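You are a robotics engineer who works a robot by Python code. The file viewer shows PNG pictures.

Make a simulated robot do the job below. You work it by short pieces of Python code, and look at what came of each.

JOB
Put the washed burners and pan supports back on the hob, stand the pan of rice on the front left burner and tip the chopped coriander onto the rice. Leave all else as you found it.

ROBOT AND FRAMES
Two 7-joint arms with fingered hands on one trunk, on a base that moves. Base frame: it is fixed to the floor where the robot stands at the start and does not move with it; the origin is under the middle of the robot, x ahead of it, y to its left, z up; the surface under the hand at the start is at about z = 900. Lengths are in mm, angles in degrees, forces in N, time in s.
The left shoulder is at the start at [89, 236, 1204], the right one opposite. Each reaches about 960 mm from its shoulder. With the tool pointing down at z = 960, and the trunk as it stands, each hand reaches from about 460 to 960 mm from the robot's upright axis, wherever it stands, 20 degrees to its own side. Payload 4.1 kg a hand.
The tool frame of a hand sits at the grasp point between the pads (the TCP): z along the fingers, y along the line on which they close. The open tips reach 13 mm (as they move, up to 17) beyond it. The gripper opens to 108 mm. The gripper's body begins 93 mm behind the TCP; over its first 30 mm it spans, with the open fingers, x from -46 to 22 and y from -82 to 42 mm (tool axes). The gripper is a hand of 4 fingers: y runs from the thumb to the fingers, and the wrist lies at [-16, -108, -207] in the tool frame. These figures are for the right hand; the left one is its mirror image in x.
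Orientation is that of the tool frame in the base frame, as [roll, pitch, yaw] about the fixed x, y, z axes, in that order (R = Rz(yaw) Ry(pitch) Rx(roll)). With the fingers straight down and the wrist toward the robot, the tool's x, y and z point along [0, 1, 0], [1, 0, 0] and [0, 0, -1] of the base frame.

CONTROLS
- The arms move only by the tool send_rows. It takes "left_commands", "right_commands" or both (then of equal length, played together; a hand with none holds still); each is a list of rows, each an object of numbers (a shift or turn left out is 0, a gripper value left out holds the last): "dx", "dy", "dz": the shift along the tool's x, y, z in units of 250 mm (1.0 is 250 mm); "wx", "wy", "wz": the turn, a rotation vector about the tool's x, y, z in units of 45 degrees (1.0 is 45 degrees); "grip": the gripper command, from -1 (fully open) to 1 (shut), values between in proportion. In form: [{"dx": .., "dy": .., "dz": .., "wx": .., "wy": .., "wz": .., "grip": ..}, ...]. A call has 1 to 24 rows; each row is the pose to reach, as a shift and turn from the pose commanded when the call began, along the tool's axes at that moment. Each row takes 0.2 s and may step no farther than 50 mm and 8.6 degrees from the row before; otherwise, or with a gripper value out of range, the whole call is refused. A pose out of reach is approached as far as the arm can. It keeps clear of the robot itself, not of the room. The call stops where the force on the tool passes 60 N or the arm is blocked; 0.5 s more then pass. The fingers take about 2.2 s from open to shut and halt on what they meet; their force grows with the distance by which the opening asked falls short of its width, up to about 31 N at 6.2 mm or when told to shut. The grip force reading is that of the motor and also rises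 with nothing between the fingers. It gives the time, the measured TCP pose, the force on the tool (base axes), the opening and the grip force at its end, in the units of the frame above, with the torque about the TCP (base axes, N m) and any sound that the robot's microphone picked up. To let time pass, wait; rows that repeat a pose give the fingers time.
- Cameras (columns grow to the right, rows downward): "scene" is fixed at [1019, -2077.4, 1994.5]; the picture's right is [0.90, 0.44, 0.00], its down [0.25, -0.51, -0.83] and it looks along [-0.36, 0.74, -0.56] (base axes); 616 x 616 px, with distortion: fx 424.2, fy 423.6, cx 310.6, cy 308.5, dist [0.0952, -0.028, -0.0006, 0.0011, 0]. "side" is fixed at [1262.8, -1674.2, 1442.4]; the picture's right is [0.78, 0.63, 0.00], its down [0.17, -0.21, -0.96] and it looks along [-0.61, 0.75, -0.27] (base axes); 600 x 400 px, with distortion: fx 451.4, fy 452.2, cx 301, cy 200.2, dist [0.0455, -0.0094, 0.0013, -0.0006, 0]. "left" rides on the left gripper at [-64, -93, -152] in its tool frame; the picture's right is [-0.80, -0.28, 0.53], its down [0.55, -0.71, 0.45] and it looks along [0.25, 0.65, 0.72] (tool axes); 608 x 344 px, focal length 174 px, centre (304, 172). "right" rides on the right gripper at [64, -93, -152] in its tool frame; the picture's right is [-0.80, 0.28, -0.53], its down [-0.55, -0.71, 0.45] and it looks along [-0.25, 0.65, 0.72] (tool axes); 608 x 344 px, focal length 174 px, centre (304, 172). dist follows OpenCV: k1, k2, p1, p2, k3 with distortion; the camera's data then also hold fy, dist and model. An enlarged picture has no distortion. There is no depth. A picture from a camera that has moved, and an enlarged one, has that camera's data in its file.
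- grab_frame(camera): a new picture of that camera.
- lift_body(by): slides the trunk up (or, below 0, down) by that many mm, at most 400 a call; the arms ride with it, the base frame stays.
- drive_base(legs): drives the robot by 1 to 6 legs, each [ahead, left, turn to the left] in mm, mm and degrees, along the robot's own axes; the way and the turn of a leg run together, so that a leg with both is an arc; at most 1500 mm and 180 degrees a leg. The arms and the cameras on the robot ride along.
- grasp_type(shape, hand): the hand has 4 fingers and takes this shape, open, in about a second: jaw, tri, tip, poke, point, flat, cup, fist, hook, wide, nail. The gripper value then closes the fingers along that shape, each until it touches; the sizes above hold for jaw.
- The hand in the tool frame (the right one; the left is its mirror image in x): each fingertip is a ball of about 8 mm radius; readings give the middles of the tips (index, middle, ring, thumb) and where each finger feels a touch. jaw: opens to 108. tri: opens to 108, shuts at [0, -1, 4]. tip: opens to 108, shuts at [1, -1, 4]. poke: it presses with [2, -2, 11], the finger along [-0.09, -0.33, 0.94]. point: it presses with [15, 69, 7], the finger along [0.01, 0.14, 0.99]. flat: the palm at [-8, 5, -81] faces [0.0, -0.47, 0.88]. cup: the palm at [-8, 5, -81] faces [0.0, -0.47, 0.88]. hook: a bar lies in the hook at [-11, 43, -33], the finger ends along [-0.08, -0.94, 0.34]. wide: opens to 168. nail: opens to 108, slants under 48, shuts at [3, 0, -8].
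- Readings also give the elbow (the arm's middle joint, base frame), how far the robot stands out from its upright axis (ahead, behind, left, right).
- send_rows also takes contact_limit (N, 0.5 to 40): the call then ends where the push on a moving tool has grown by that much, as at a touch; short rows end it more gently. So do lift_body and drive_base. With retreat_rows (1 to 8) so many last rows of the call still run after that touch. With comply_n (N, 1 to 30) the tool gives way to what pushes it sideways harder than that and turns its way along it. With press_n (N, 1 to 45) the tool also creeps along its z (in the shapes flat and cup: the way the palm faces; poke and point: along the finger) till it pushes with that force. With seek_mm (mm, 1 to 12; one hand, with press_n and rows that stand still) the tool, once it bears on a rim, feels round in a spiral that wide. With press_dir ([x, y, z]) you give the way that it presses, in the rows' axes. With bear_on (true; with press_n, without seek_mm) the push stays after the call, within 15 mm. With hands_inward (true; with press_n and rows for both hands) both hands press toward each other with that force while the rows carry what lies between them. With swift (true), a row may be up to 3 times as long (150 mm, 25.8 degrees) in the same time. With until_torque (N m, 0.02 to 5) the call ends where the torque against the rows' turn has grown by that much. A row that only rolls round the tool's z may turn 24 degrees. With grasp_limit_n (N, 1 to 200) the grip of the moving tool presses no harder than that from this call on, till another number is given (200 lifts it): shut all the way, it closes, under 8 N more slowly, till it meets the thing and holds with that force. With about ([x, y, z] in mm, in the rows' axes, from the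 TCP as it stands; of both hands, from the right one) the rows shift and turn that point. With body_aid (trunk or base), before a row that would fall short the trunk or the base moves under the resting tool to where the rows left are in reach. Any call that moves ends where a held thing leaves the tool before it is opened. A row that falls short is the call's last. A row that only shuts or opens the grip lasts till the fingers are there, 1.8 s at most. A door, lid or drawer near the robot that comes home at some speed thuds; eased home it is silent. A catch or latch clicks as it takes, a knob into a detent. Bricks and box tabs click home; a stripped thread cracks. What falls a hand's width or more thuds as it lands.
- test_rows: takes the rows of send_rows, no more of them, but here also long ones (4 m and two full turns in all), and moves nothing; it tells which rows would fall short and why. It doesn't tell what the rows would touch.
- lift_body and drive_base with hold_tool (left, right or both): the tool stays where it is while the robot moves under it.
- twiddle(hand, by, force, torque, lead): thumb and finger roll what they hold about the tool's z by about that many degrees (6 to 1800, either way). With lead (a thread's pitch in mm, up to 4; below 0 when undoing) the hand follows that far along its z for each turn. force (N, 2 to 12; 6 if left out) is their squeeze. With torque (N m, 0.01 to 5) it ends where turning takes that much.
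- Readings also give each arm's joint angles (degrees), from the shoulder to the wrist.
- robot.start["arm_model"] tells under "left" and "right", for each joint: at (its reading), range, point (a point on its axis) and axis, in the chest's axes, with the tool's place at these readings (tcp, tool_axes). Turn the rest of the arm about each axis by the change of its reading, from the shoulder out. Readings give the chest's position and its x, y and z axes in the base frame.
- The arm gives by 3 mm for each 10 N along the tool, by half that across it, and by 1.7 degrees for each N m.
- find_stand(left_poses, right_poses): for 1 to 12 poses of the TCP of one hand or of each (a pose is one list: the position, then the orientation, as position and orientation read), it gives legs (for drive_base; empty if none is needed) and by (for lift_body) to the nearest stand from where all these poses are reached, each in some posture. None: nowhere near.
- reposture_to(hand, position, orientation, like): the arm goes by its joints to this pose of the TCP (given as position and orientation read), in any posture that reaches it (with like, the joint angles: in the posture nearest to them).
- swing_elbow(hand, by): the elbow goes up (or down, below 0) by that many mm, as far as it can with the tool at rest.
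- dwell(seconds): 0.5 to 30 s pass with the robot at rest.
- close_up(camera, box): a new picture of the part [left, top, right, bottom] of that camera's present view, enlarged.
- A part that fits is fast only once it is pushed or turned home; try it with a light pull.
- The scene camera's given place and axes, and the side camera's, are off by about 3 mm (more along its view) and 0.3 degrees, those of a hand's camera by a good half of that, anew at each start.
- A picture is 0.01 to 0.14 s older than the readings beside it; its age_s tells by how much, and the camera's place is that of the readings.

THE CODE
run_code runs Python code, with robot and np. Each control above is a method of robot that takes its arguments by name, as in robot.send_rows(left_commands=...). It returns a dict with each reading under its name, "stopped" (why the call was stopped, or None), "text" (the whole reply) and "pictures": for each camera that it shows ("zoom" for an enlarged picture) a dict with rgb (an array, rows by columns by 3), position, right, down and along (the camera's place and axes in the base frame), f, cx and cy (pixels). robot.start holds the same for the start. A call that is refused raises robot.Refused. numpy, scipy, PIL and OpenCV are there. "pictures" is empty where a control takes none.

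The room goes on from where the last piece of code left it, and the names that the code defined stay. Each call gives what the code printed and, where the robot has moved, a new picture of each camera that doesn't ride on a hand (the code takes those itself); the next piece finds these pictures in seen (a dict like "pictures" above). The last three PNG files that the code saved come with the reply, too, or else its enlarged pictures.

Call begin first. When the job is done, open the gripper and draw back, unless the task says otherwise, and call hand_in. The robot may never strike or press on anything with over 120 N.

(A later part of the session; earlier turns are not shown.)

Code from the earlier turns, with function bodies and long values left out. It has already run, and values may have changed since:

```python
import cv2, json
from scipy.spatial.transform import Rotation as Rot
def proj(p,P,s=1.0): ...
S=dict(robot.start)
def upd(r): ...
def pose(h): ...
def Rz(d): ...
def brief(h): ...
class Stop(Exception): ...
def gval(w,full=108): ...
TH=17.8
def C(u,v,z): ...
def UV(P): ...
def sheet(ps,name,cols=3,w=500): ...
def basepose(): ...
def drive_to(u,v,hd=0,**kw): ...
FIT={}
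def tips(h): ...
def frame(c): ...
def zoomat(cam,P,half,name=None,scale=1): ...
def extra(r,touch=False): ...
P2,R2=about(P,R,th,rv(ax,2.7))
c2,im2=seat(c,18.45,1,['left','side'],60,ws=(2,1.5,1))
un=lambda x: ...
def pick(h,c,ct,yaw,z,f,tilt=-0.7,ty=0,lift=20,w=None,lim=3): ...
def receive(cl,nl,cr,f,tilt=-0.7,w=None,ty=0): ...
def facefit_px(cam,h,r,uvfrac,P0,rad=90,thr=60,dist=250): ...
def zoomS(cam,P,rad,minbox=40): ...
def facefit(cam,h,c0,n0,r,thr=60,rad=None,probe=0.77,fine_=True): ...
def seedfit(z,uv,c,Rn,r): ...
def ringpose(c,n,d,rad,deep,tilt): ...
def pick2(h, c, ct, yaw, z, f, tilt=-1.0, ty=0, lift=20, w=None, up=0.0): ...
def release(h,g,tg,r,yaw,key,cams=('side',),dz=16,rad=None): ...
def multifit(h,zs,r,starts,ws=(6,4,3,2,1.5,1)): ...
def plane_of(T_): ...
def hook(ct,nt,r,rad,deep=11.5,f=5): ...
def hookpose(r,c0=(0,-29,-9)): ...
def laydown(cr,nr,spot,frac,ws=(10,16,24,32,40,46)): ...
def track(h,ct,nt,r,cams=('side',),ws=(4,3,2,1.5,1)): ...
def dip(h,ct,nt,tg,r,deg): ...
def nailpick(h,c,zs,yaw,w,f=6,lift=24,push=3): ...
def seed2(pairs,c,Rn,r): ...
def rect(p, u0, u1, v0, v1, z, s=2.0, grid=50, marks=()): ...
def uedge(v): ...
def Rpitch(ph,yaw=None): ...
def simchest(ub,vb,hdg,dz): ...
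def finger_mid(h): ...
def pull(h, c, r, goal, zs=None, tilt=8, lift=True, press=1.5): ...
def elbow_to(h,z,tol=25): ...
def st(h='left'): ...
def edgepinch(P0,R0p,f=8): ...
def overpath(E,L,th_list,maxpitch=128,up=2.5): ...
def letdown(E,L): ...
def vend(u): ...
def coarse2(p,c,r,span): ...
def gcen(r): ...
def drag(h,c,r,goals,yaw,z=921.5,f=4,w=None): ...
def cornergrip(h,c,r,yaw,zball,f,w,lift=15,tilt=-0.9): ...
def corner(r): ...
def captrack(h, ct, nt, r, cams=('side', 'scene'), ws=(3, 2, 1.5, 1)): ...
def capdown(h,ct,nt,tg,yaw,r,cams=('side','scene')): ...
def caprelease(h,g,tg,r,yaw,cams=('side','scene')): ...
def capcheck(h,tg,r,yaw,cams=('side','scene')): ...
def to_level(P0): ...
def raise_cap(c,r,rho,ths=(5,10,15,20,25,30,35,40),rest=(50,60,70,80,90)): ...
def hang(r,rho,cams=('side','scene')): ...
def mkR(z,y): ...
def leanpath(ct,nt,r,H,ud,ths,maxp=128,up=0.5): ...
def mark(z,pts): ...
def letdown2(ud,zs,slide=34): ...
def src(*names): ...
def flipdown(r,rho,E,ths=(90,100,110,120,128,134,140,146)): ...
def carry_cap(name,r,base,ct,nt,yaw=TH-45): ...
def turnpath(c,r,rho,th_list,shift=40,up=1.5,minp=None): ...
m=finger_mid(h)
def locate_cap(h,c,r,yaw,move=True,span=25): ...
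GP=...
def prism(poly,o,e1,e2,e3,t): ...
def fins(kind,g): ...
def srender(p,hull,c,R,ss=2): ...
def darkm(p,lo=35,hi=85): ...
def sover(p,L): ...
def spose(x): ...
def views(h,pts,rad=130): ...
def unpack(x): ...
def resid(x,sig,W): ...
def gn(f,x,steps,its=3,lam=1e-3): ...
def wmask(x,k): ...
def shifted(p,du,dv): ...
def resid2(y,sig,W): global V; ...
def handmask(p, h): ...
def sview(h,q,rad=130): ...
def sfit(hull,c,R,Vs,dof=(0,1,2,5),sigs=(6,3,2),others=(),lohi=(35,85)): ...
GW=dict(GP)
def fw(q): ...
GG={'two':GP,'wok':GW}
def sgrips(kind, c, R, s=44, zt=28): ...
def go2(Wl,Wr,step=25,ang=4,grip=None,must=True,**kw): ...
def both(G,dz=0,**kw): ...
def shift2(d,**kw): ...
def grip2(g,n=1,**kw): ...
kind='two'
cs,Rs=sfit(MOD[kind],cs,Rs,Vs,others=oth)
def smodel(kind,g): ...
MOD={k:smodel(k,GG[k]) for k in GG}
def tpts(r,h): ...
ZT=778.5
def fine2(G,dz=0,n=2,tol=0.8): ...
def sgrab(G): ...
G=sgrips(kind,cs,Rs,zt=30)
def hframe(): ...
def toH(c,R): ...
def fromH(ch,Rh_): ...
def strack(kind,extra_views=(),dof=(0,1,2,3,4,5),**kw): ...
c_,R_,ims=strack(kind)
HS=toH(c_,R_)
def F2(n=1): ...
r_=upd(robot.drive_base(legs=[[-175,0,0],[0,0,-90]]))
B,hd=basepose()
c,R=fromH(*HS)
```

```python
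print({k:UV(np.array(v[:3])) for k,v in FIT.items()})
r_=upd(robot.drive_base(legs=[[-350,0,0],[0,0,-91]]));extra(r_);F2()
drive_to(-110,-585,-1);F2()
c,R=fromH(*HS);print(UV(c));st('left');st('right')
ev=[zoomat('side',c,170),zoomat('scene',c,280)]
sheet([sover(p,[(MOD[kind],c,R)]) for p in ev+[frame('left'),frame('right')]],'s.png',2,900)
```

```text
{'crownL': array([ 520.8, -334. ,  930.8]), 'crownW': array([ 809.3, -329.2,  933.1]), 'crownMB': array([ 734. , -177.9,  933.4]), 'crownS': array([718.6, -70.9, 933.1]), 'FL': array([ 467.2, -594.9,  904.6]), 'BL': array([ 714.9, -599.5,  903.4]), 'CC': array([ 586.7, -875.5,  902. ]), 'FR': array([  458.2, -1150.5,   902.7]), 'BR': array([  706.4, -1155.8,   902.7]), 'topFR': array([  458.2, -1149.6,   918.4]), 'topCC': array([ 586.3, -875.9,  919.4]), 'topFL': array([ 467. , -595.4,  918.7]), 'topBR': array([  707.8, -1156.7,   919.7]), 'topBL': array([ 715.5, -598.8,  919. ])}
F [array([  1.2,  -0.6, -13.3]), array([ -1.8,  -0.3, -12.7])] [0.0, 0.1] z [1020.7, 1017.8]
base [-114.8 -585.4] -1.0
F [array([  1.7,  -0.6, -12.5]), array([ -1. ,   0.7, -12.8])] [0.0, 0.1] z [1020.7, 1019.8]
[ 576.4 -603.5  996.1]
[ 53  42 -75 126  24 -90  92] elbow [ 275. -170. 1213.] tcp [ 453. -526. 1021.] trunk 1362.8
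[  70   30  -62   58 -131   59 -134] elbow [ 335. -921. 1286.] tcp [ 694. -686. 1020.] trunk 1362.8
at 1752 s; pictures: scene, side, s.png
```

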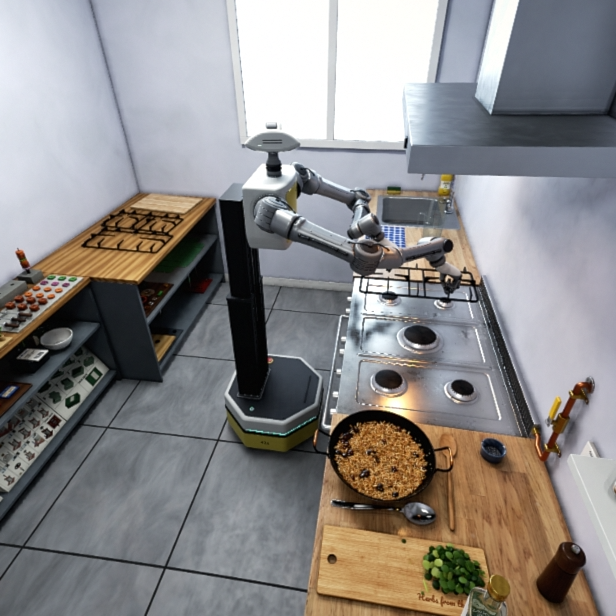

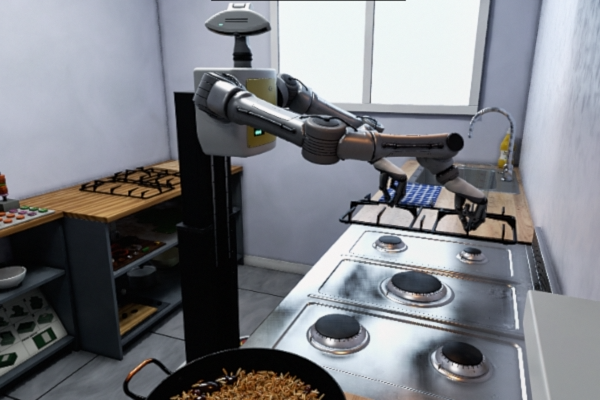

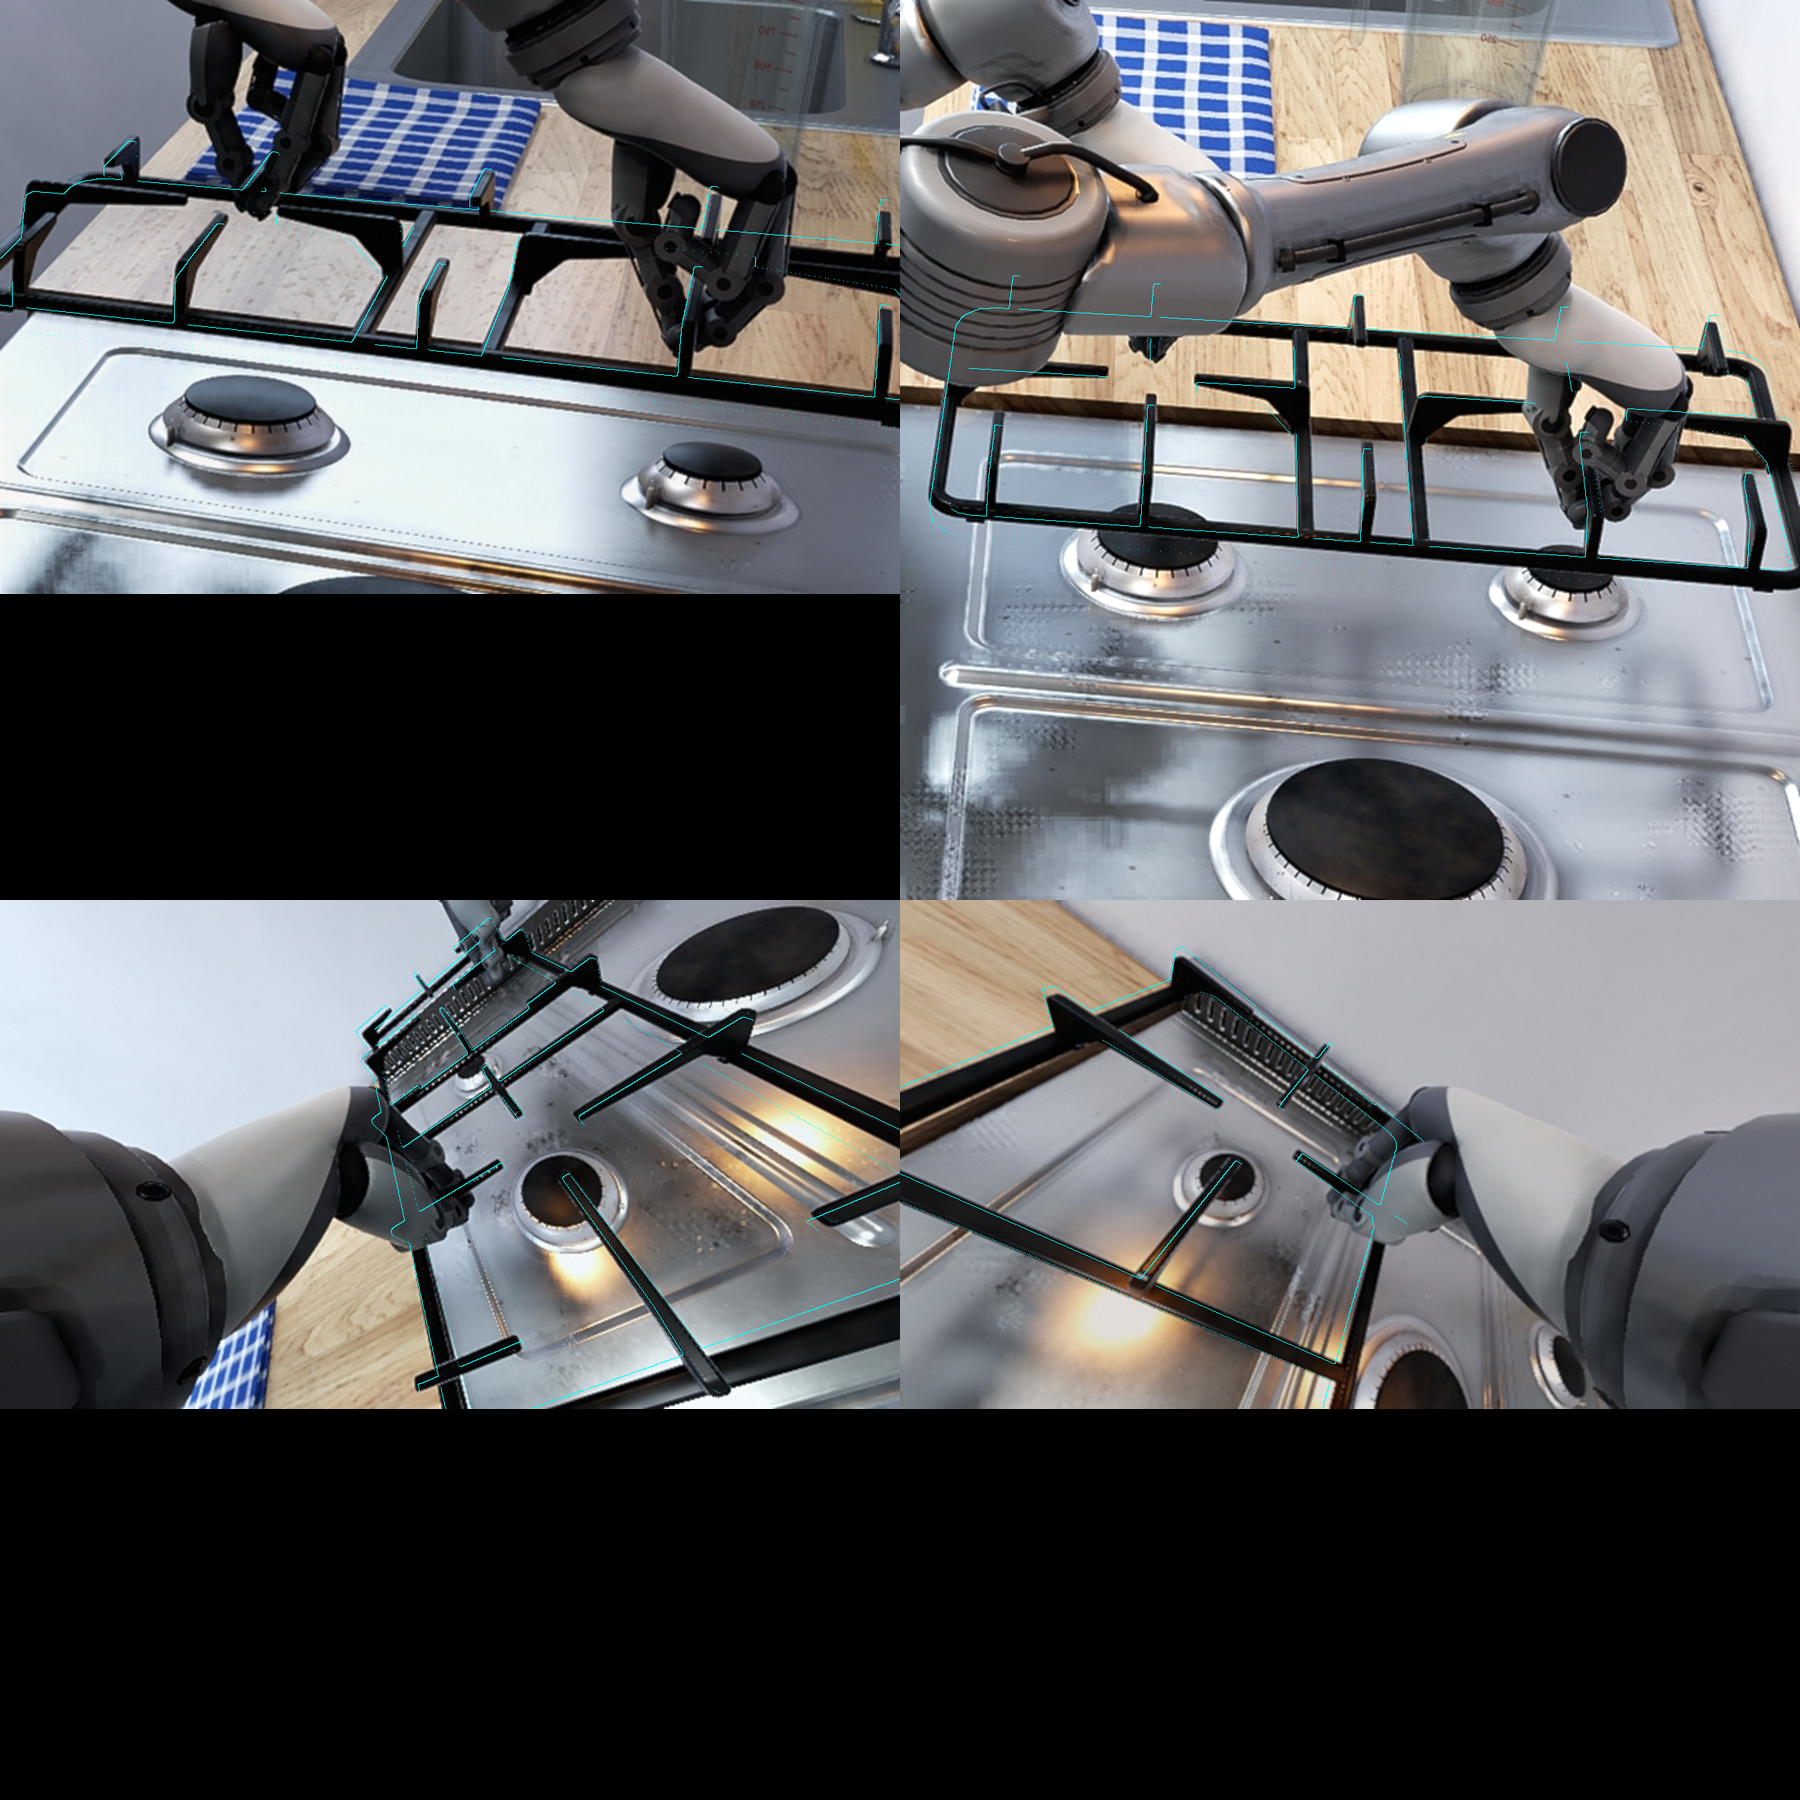

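```python
ZH=899.
def seatc(a,b): return np.r_[(np.array(FIT[a][:2])+FIT[b][:2]+FIT['top'+a][:2]+FIT['top'+b][:2])/4,ZH]
SEAT={'L':seatc('FL','BL'),'M':seatc('CC','CC'),'R':seatc('FR','BR')};RH=Rz(TH-1.1);print({k:UV(v) for k,v in SEAT.items()})
def smove(c,R,ct,Rt,**kw):
    D=Rt@R.T;W=[[(ct+D@(pose(h)[0]-c),D@pose(h)[1])] for h in('left','right')];return go2(*W,**kw)
def fixedviews(c,R):
    out=[]
    for x_ in(-170,0,170): out+=[zoomat('side',c+R@[x_,0,15],65),zoomat('scene',c+R@[x_,0,15],105)]
    return out
def capmask(p):
    m=np.zeros(p['rgb'].shape[:2],np.uint8);a=np.linspace(0,6.28,24)
    for k,r in(('FL',40),('BL',28),('CC',66),('FR',53),('BR',40)):
        q=np.concatenate([np.r_[FIT['top'+k][:2],z]+(r+dr)*np.stack([np.cos(a),np.sin(a),0*a],1) for z,dr in((924,0),(915,3))])
        if ((q-p['position'])@p['along']).min()>10: cv2.fillConvexPoly(m,cv2.convexHull(np.clip(proj(p,q),-8000,8000).astype(np.int32)),1)
    return m>0
def armmask(p):
    m=np.zeros(p['rgb'].shape[:2],np.uint8)
    for h in('left','right'):
        P,R=pose(h);sg=1 if h=='left' else -1;ft=np.array(S[h+'_fingertips']);w=np.array([16*sg,-108,-207.])
        parts=[[ft[k]+d for k in(0,1,3) for d in np.r_[np.eye(3),-np.eye(3)]*14]+[np.array([sg*x_,y_,z_]) for x_ in(-27,50) for y_ in(-55,55) for z_ in(-50,-95)],
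               [np.array([sg*x_,y_,-95]) for x_ in(-27,50) for y_ in(-60,50)]+[w+d for d in np.r_[np.eye(3),-np.eye(3)]*70]+[np.array([-64*sg,-93,-152])+d for d in np.r_[np.eye(3),-np.eye(3)]*25]]
        Q=[np.array(a)@R.T+P for a in parts]+[np.array([o+d for o in(P+R@w,np.array(S[h+'_elbow'])) for d in np.r_[np.eye(3),-np.eye(3)]*80])]
        for k,q in enumerate(Q):
            if np.linalg.norm(p['position']-P)<250 and k>0: continue
            if np.linalg.norm(p['position']-P)<250: q=q[(q-p['position'])@p['along']>8]
            elif ((q-p['position'])@p['along']).min()<10: continue
            cv2.fillConvexPoly(m,cv2.convexHull(np.clip(proj(p,q),-8000,8000).astype(np.int32)),1)
    return m>0
def hobfit(kind,c,R,dof=(0,1,2,3,4,5),others=(),hands=True):
    Vs=fixedviews(c,R)
    if hands: Vs+=[zoomS('left',c+R@[-130,-50,15],95),zoomS('right',c+R@[140,50,15],90)]
    for p in Vs: p['mask']=~(capmask(p)|armmask(p))
    c,R=sfit(MOD[kind],c,R,Vs,dof=dof,others=others,lohi=(30,70),sigs=(8,4,2));return c,R,[sover(p,[(MOD[kind],c,R)]) for p in Vs]
c,R=fromH(*HS);tgc=SEAT['L']
smove(c,R,tgc+[0,0,28],RH,step=12,ang=1.5)
c,R,ims=hobfit(kind,*fromH(*HS));HS=toH(c,R);print('off',UV(c-tgc));F2()
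sheet(ims,'s.png',3,620)
```

```text
{'L': array([ 591.1, -597.1,  899. ]), 'M': array([ 586.5, -875.7,  899. ]), 'R': array([  582.7, -1153.1,   899. ])}
support [ 592.6 -595.9  927.3] yaw -1.09 tilt(u,v) [1.  1.3] e 0.363
off [ 1.4  1.3 28.3]
F [array([  2. ,  -1.3, -12.7]), array([ -1.5,   1.2, -12.6])] [0.0, 0.1] z [951.8, 947.8]
at 1754 s; pictures: scene, side, s.png
```

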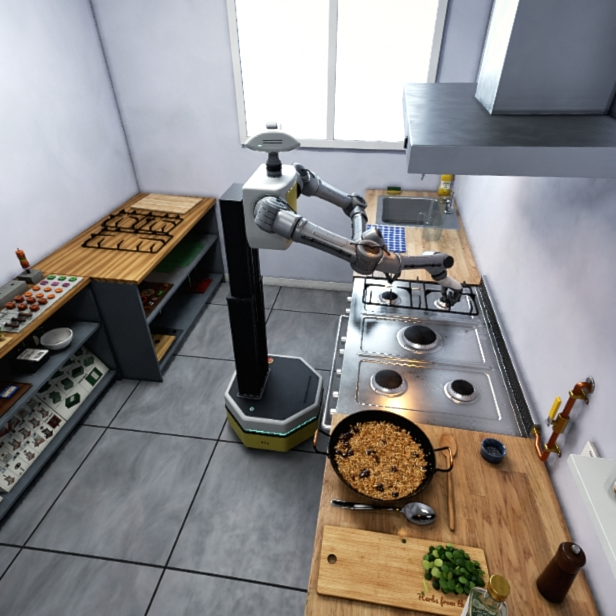

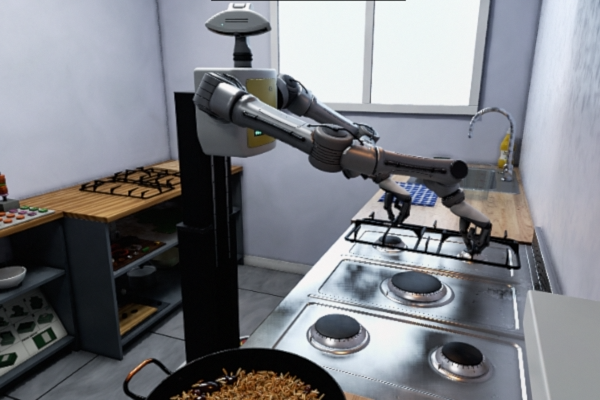

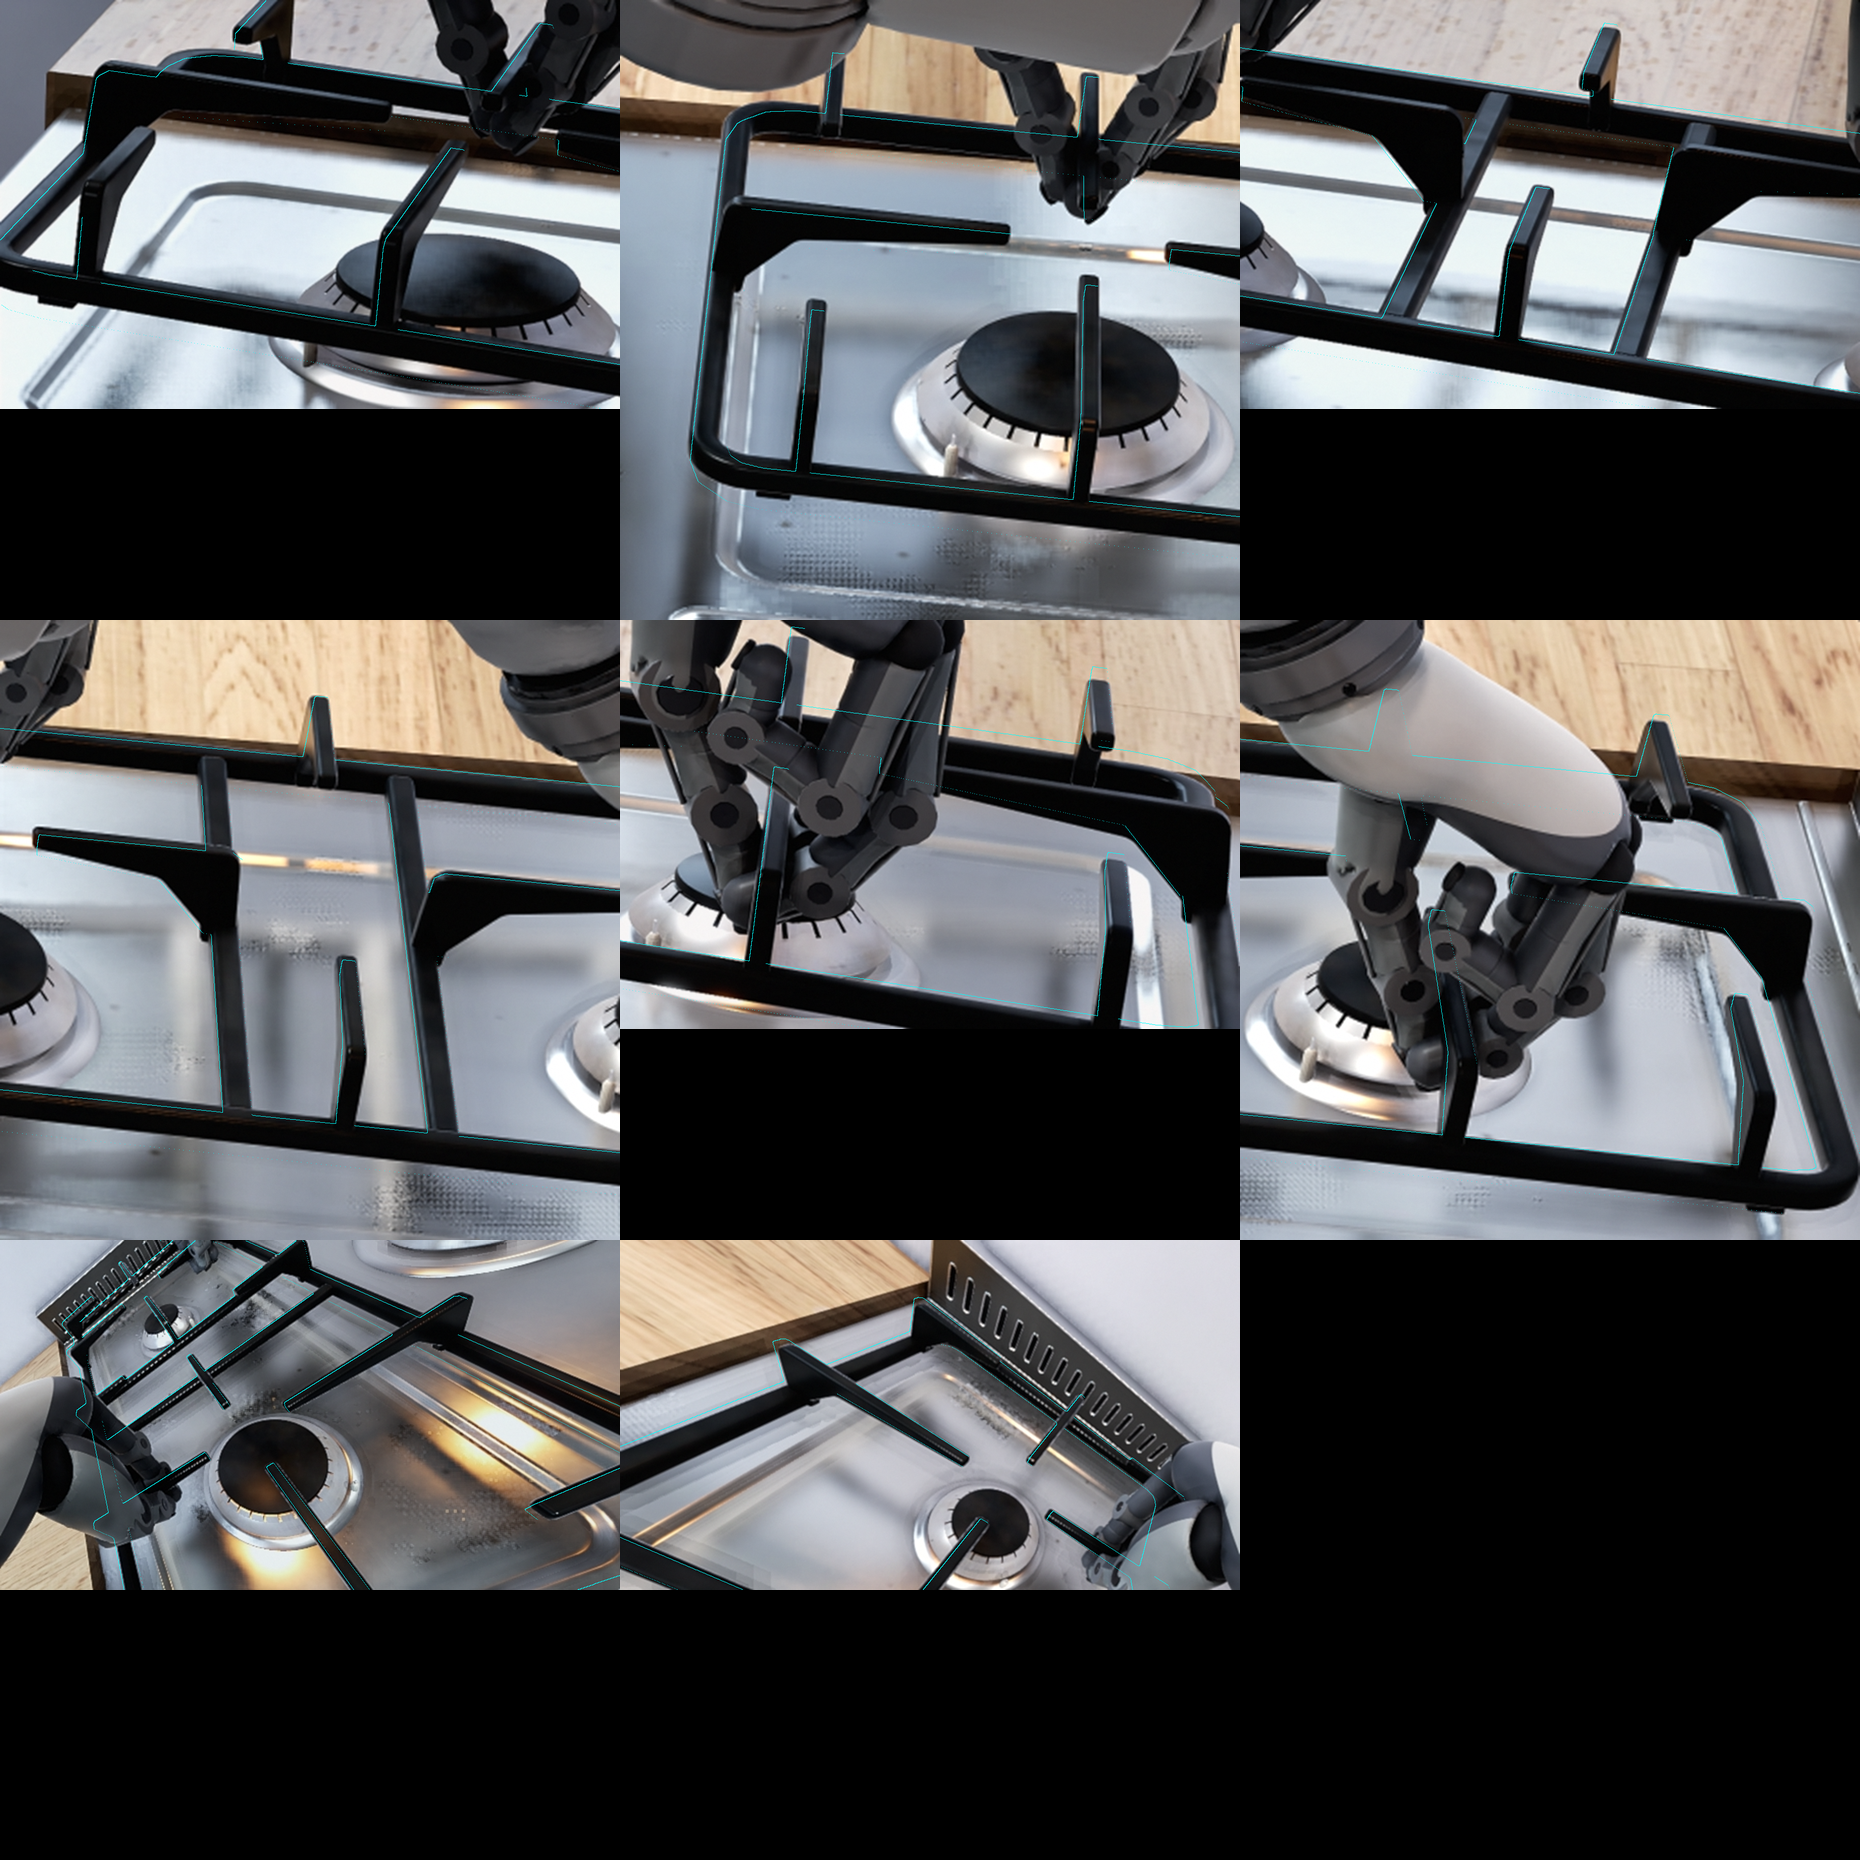

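```python
def shapefit(kind,c,R,Vs,ks,sigs=(6,3,2),its=3):
    g0=GG[kind];D=[darkm(p,45,90) for p in Vs]
    def un(x):
        g=dict(g0);g.update({k:g0[k]+x[6+i] for i,k in enumerate(ks)});return g,smodel(kind,g),c+x[:3],Rot.from_rotvec(x[3:6]*0.005).as_matrix()@R
    x=np.zeros(6+len(ks))
    for sig in sigs:
        Wm=[(cv2.dilate((srender(p,*un(x)[1:])>0.3).astype(np.uint8),np.ones((int(4*sig+9),)*2,np.uint8))>0) for p in Vs]
        def f(x):
            m=un(x)[1:];return np.r_[np.concatenate([cv2.GaussianBlur((srender(p,*m)-d)*p.get('mask',1),(0,0),sig)[::2,::2][w[::2,::2]] for p,d,w in zip(Vs,D,Wm)]),x[6:]*0.3]
        x,e=gn(f,x,np.ones(len(x))*0.5,its)
    g,m,cc,RR=un(x);print('support',UV(cc),'yaw',round(np.degrees(np.arctan2(RR[1,0],RR[0,0]))-TH,2),'tilt',np.degrees(UV(RR[:,2])[:2]),'e',round(e,3),{k:round(float(g[k]),1) for k in ks});return g,m,cc,RR
def sover(p,L):
    im=np.asarray(p['rgb']).astype(np.uint8).copy()
    for hull,c,R in L:
        m=(srender(p,hull,c,R)>0.5).astype(np.uint8);cs_,_=cv2.findContours(m,cv2.RETR_LIST,cv2.CHAIN_APPROX_NONE);cv2.drawContours(im,cs_,-1,(0,255,255),1)
    return im
Vs=fixedviews(c,R)+[zoomS('left',c+R@[-130,-50,15],95),zoomS('right',c+R@[140,50,15],90)]
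for p in Vs: p['mask']=~(capmask(p)|armmask(p))
g,m,c2,R2=shapefit(kind,c,R,Vs,['a','b','wf','z0','z1','t','Ls','Le','Lm','gh'])
sheet([sover(p,[(m,c2,R2)])*(0.6+0.4*p['mask'][...,None]) for p in Vs],'s.png',3,620)
```

```text
Traceback (most recent call last):
  File "code167", line 18, in <module>
    for p in Vs: p['mask']=~(capmask(p)|armmask(p))
                                        ~~~~~~~^^^
  File "code166", line 27, in armmask
    cv2.fillConvexPoly(m,cv2.convexHull(np.clip(proj(p,q),-8000,8000).astype(np.int32)),1)
    ~~~~~~~~~~~~~~~~~~^^^^^^^^^^^^^^^^^^^^^^^^^^^^^^^^^^^^^^^^^^^^^^^^^^^^^^^^^^^^^^^^^^^^
cv2.error: OpenCV(4.12.0) /io/opencv/modules/imgproc/src/drawing.cpp:2404: error: (-215:Assertion failed) points.checkVector(2, CV_32S) >= 0 in function 'fillConvexPoly'
at 1754 s; pictures: 2237_zoom.png, 2239_zoom.png, 2241_zoom.png
```

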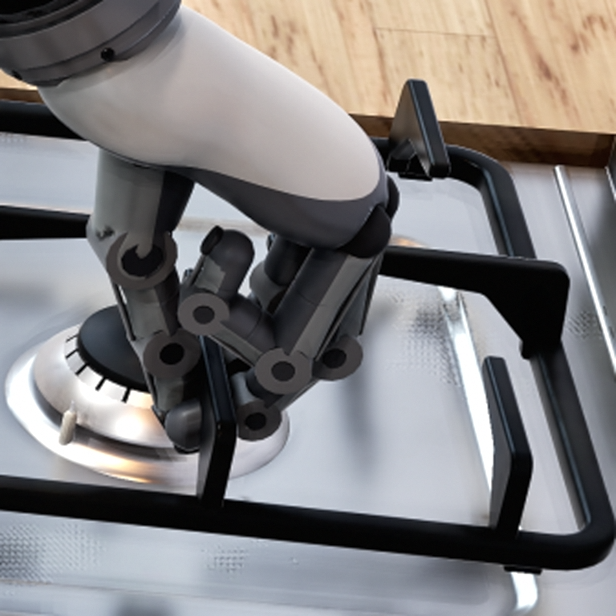

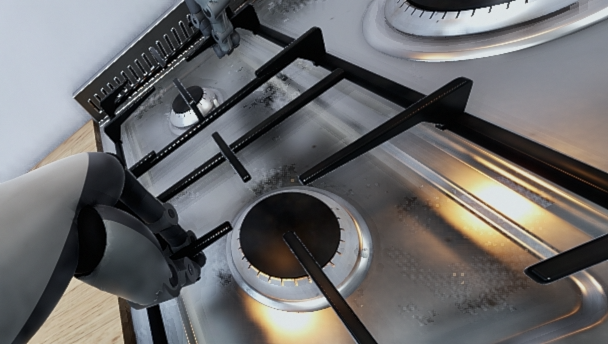

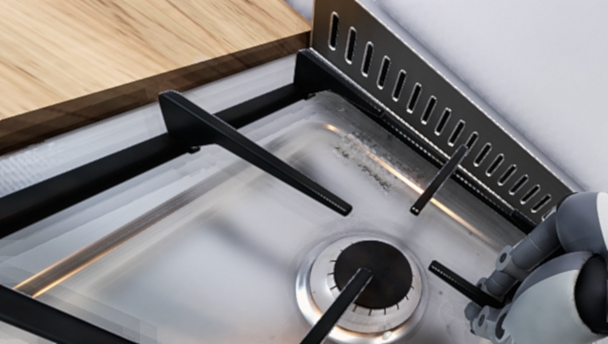

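```python
def hullmask(m,p,q,near=8):
    q=np.array(q,float);dep=(q-p['position'])@p['along']
    if dep.min()<near:
        A,B=q[dep>=near],q[dep<near]
        if not len(A): return
        dA,dB=dep[dep>=near],dep[dep<near];q=np.array(list(A)+[a+(b-a)*(da-near)/(da-db) for a,da in zip(A,dA) for b,db in zip(B,dB)])
    cv2.fillConvexPoly(m,cv2.convexHull(np.clip(proj(p,q),-20000,20000).astype(np.int32)),1)
def armmask(p):
    m=np.zeros(p['rgb'].shape[:2],np.uint8);O=np.r_[np.eye(3),-np.eye(3)]
    for h in('left','right'):
        P,R=pose(h);sg=1 if h=='left' else -1;ft=np.array(S[h+'_fingertips']);w=np.array([16*sg,-108,-207.]);own=np.linalg.norm(p['position']-P-R@[-64*sg,-93,-152])<25
        parts=[[ft[k]+d for k in(0,1,3) for d in O*14]+[np.array([sg*x_,y_,z_]) for x_ in(-27,50) for y_ in(-55,55) for z_ in(-50,-95)],
               [np.array([sg*x_,y_,-95]) for x_ in(-27,50) for y_ in(-60,50)]+[w+d for d in O*70]+[np.array([-64*sg,-93,-152])+d for d in O*25]]
        Q=[np.array(a)@R.T+P for a in parts]+[np.array([o+d for o in(P+R@w,np.array(S[h+'_elbow'])) for d in O*80])]
        for q in(Q[:1] if own else Q): hullmask(m,p,q)
    hullmask(m,p,[C(u_,v_,z_) for u_ in(285,910) for v_ in(-414,-428) for z_ in(897,912)])
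    hullmask(m,p,[C(u_,v_,z_) for u_ in(862,910) for v_ in(-420,-1330) for z_ in(899,965)])
    return m>0
for p in Vs: p['mask']=~(capmask(p)|armmask(p))
g,m,c2,R2=shapefit(kind,c,R,Vs,['a','b','wf','z0','z1','t','Ls','Le','Lm','gh'])
sheet([sover(p,[(m,c2,R2)])*(0.6+0.4*p['mask'][...,None]) for p in Vs],'s.png',3,620)
```

```text
support [ 592.5 -595.6  927.9] yaw -1.22 tilt [1.3 1.7] e 0.179 {'a': 243.3, 'b': 120.1, 'wf': 8.6, 'z0': 4.2, 'z1': 13.2, 't': 4.1, 'Ls': 94.5, 'Le': 58.7, 'Lm': 58.4, 'gh': 10.3}
at 1754 s; pictures: s.png
```

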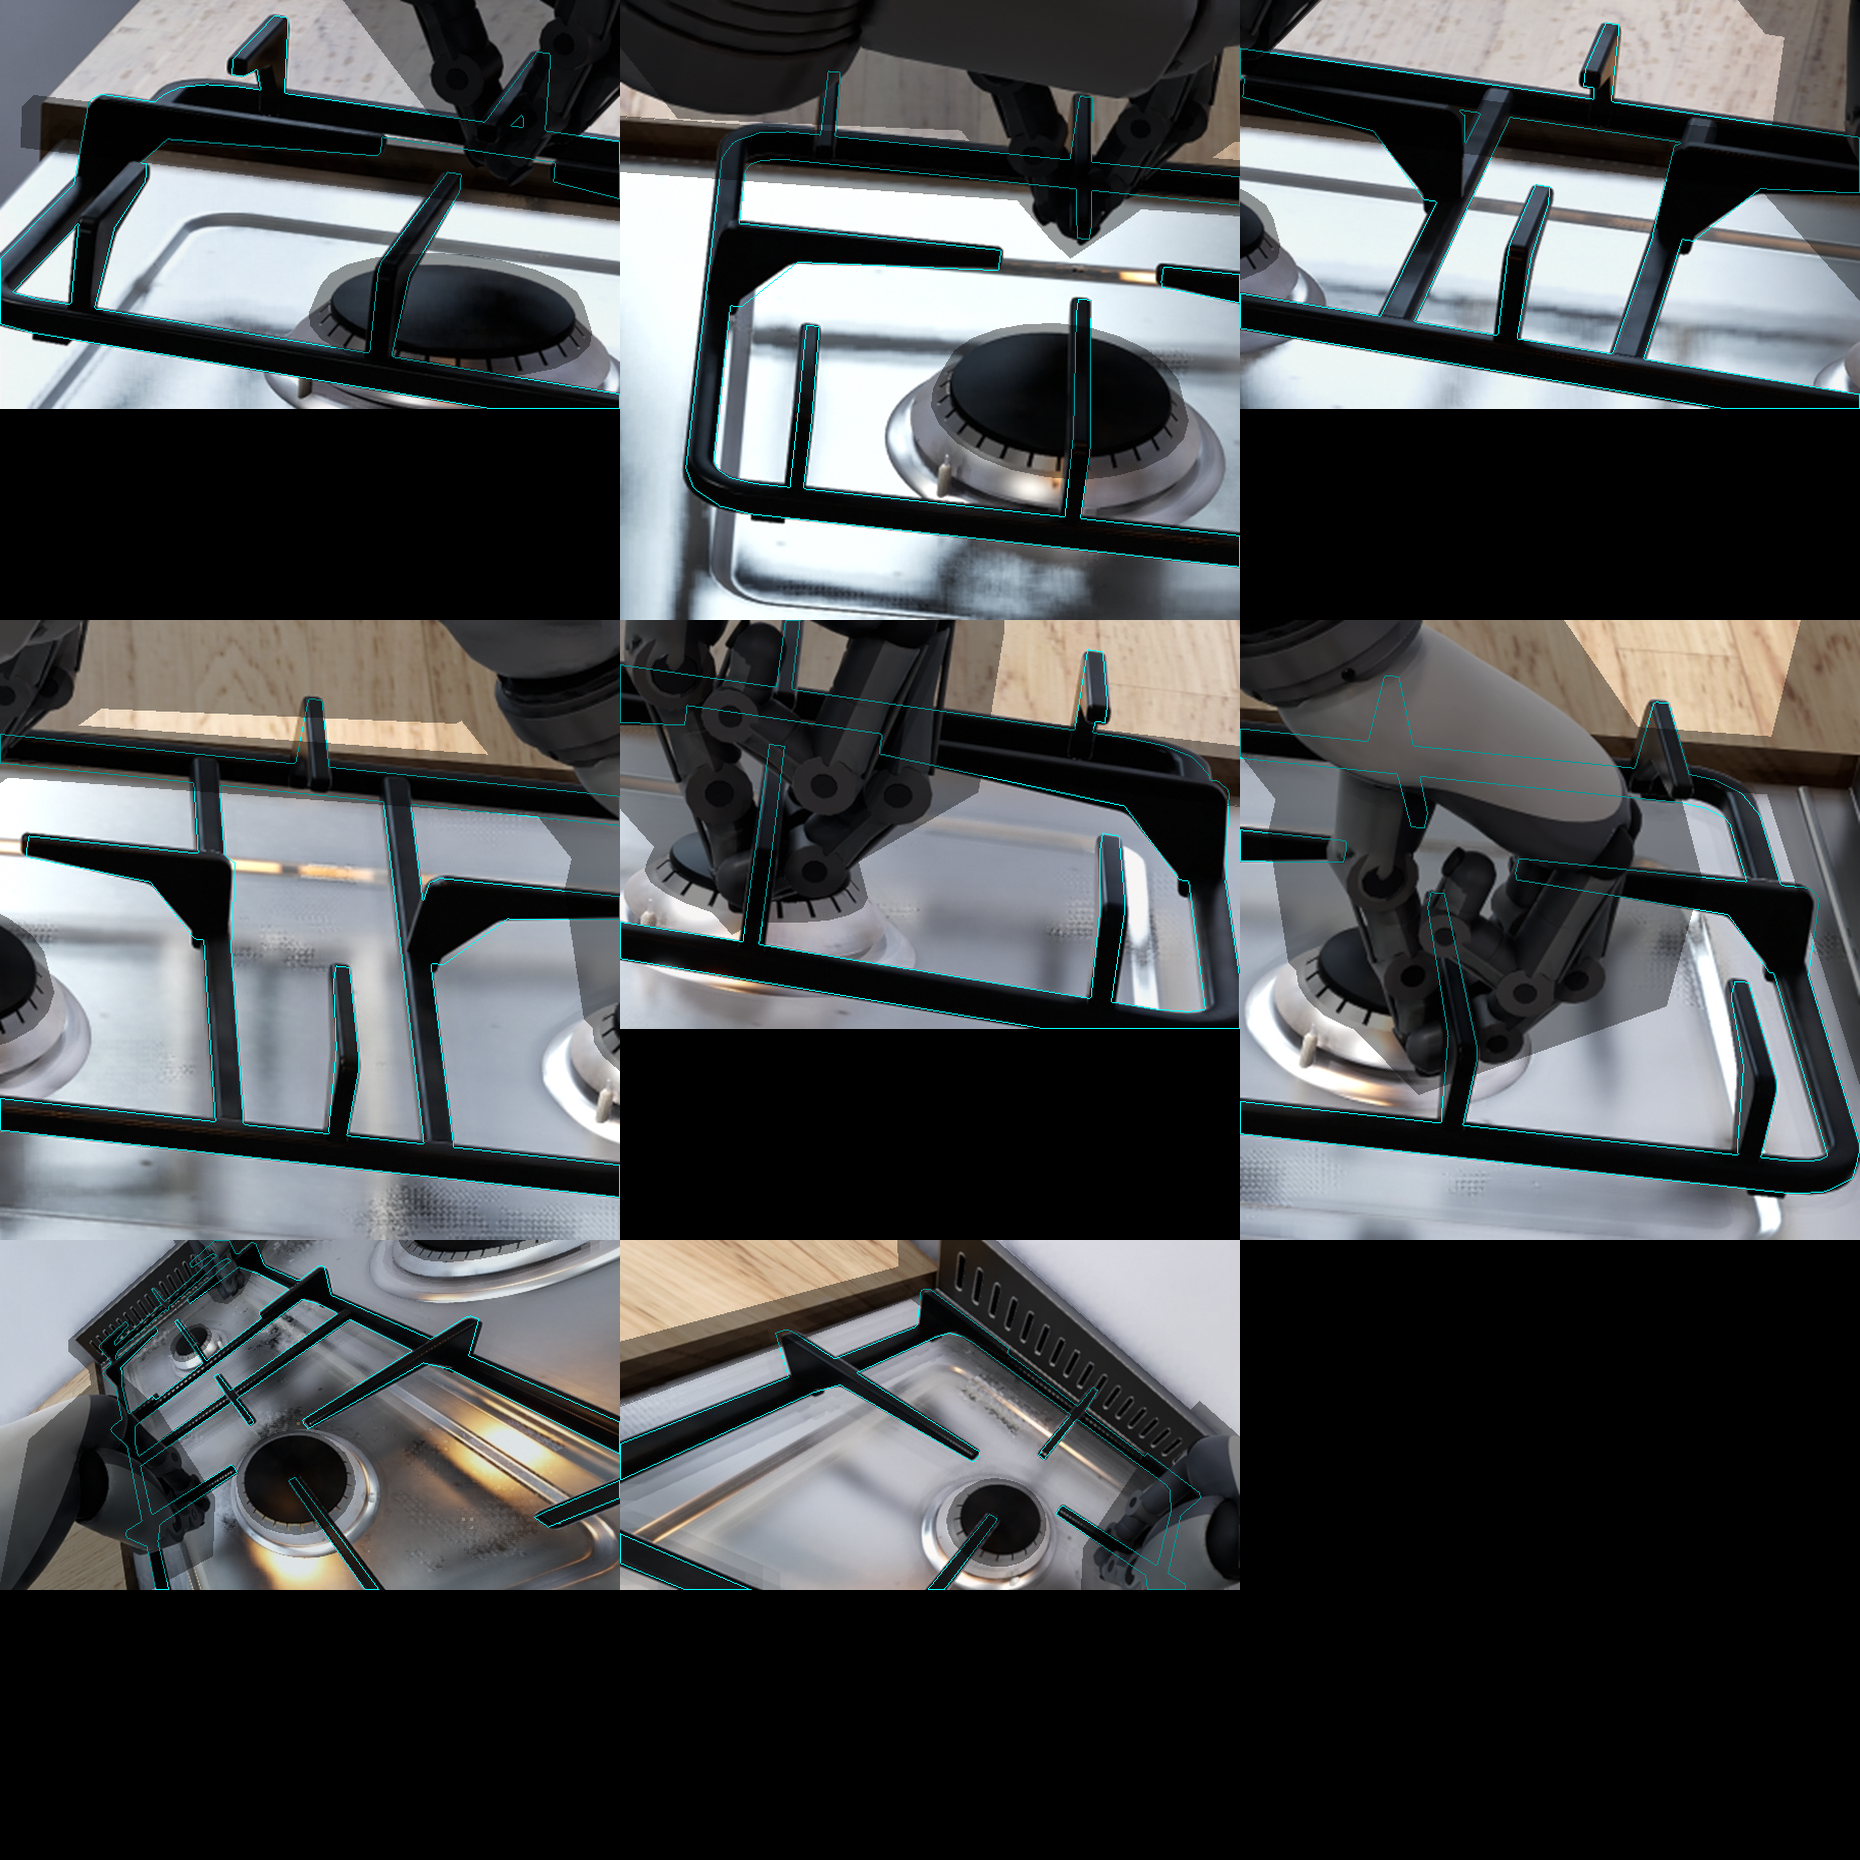

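```python
GP.update(g);GW.update({k:g[k] for k in('a','wf','z0','z1','t','Le','gh')});GW['b']=123.5;MOD={k:smodel(k,GG[k]) for k in GG};HS=toH(c2,R2)
def hobfit(kind,c,R,dof=(0,1,2,3,4,5),others=(),hands=True):
    Vs=fixedviews(c,R)
    if hands: Vs+=[zoomS('left',c+R@[-130,-50,15],95),zoomS('right',c+R@[140,50,15],90)]
    for p in Vs: p['mask']=~(capmask(p)|armmask(p))
    c,R=sfit(MOD[kind],c,R,Vs,dof=dof,others=others,lohi=(45,90),sigs=(8,5,3,2));return c,R,[sover(p,[(MOD[kind],c,R)]) for p in Vs]
smove(c2,R2,tgc+[0,0,14],RH,step=6,ang=1)
c,R,ims=hobfit(kind,*fromH(*HS));HS=toH(c,R);print('off',UV(c-tgc));F2()
def sdown(c,R,tgc,maxn=9):
    d=tgc-c;yw=(TH-1.1)-np.degrees(np.arctan2(R[1,0],R[0,0]));smove(c,R,np.r_[tgc[:2],c[2]-4],Rz(yw)@R,step=3)
    for i in range(maxn):
        shift2(np.array([0,0,-2.5]));F2()
        if S['left_contact_force'][2]+S['right_contact_force'][2]>-7: break
sdown(c,R,tgc)
c,R,ims=hobfit(kind,tgc,RH);print('off',UV(c-tgc))
sheet(ims,'s.png',3,620)
```

```text
support [ 590.8 -596.3  914. ] yaw -0.92 tilt(u,v) [-0.2 -1. ] e 0.197
off [-0.3  0.8 15. ]
F [array([  2.1,  -1.4, -12.8]), array([ -3.1,   1.7, -12.8])] [0.0, 0.1] z [937.5, 934.0]
F [array([  4.4,  -1.8, -12.5]), array([ -2.9,   1.2, -12.2])] [0.0, 0.1] z [931.9, 926.9]
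F [array([  3.3,  -2.3, -12.5]), array([ -3.2,   1.4, -12.8])] [0.0, 0.1] z [929.7, 924.9]
F [array([  2.3,  -1.7, -13.8]), array([ -1.9,   2. , -12.8])] [0.0, 0.1] z [926.2, 922.4]
F [array([  2.9,  -0.6, -13. ]), array([ -1.8,   1.4, -11.6])] [0.0, 0.1] z [923.0, 920.1]
F [array([  2.2,  -1.4, -12.5]), array([ -3.5,   1.5, -11.3])] [0.0, 0.1] z [920.7, 917.2]
F [array([ 2.4, -1.2, -7.6]), array([-0.1,  1.7, -3.7])] [0.0, 0.1] z [920.3, 917.7]
F [array([ 3.4,  0.4, -4.8]), array([-1.9,  1.2, -2.5])] [0.0, 0.1] z [917.7, 915.6]
F [array([ 4.3, -0.2,  0.2]), array([-0.4,  1.9, -3.6])] [0.0, 0.1] z [917.8, 913.0]
support [ 591.2 -597.5  898.2] yaw -0.87 tilt(u,v) [-0.1  0.2] e 0.233
off [ 0.1 -0.3 -0.8]
at 1767 s; pictures: scene, side, s.png
```

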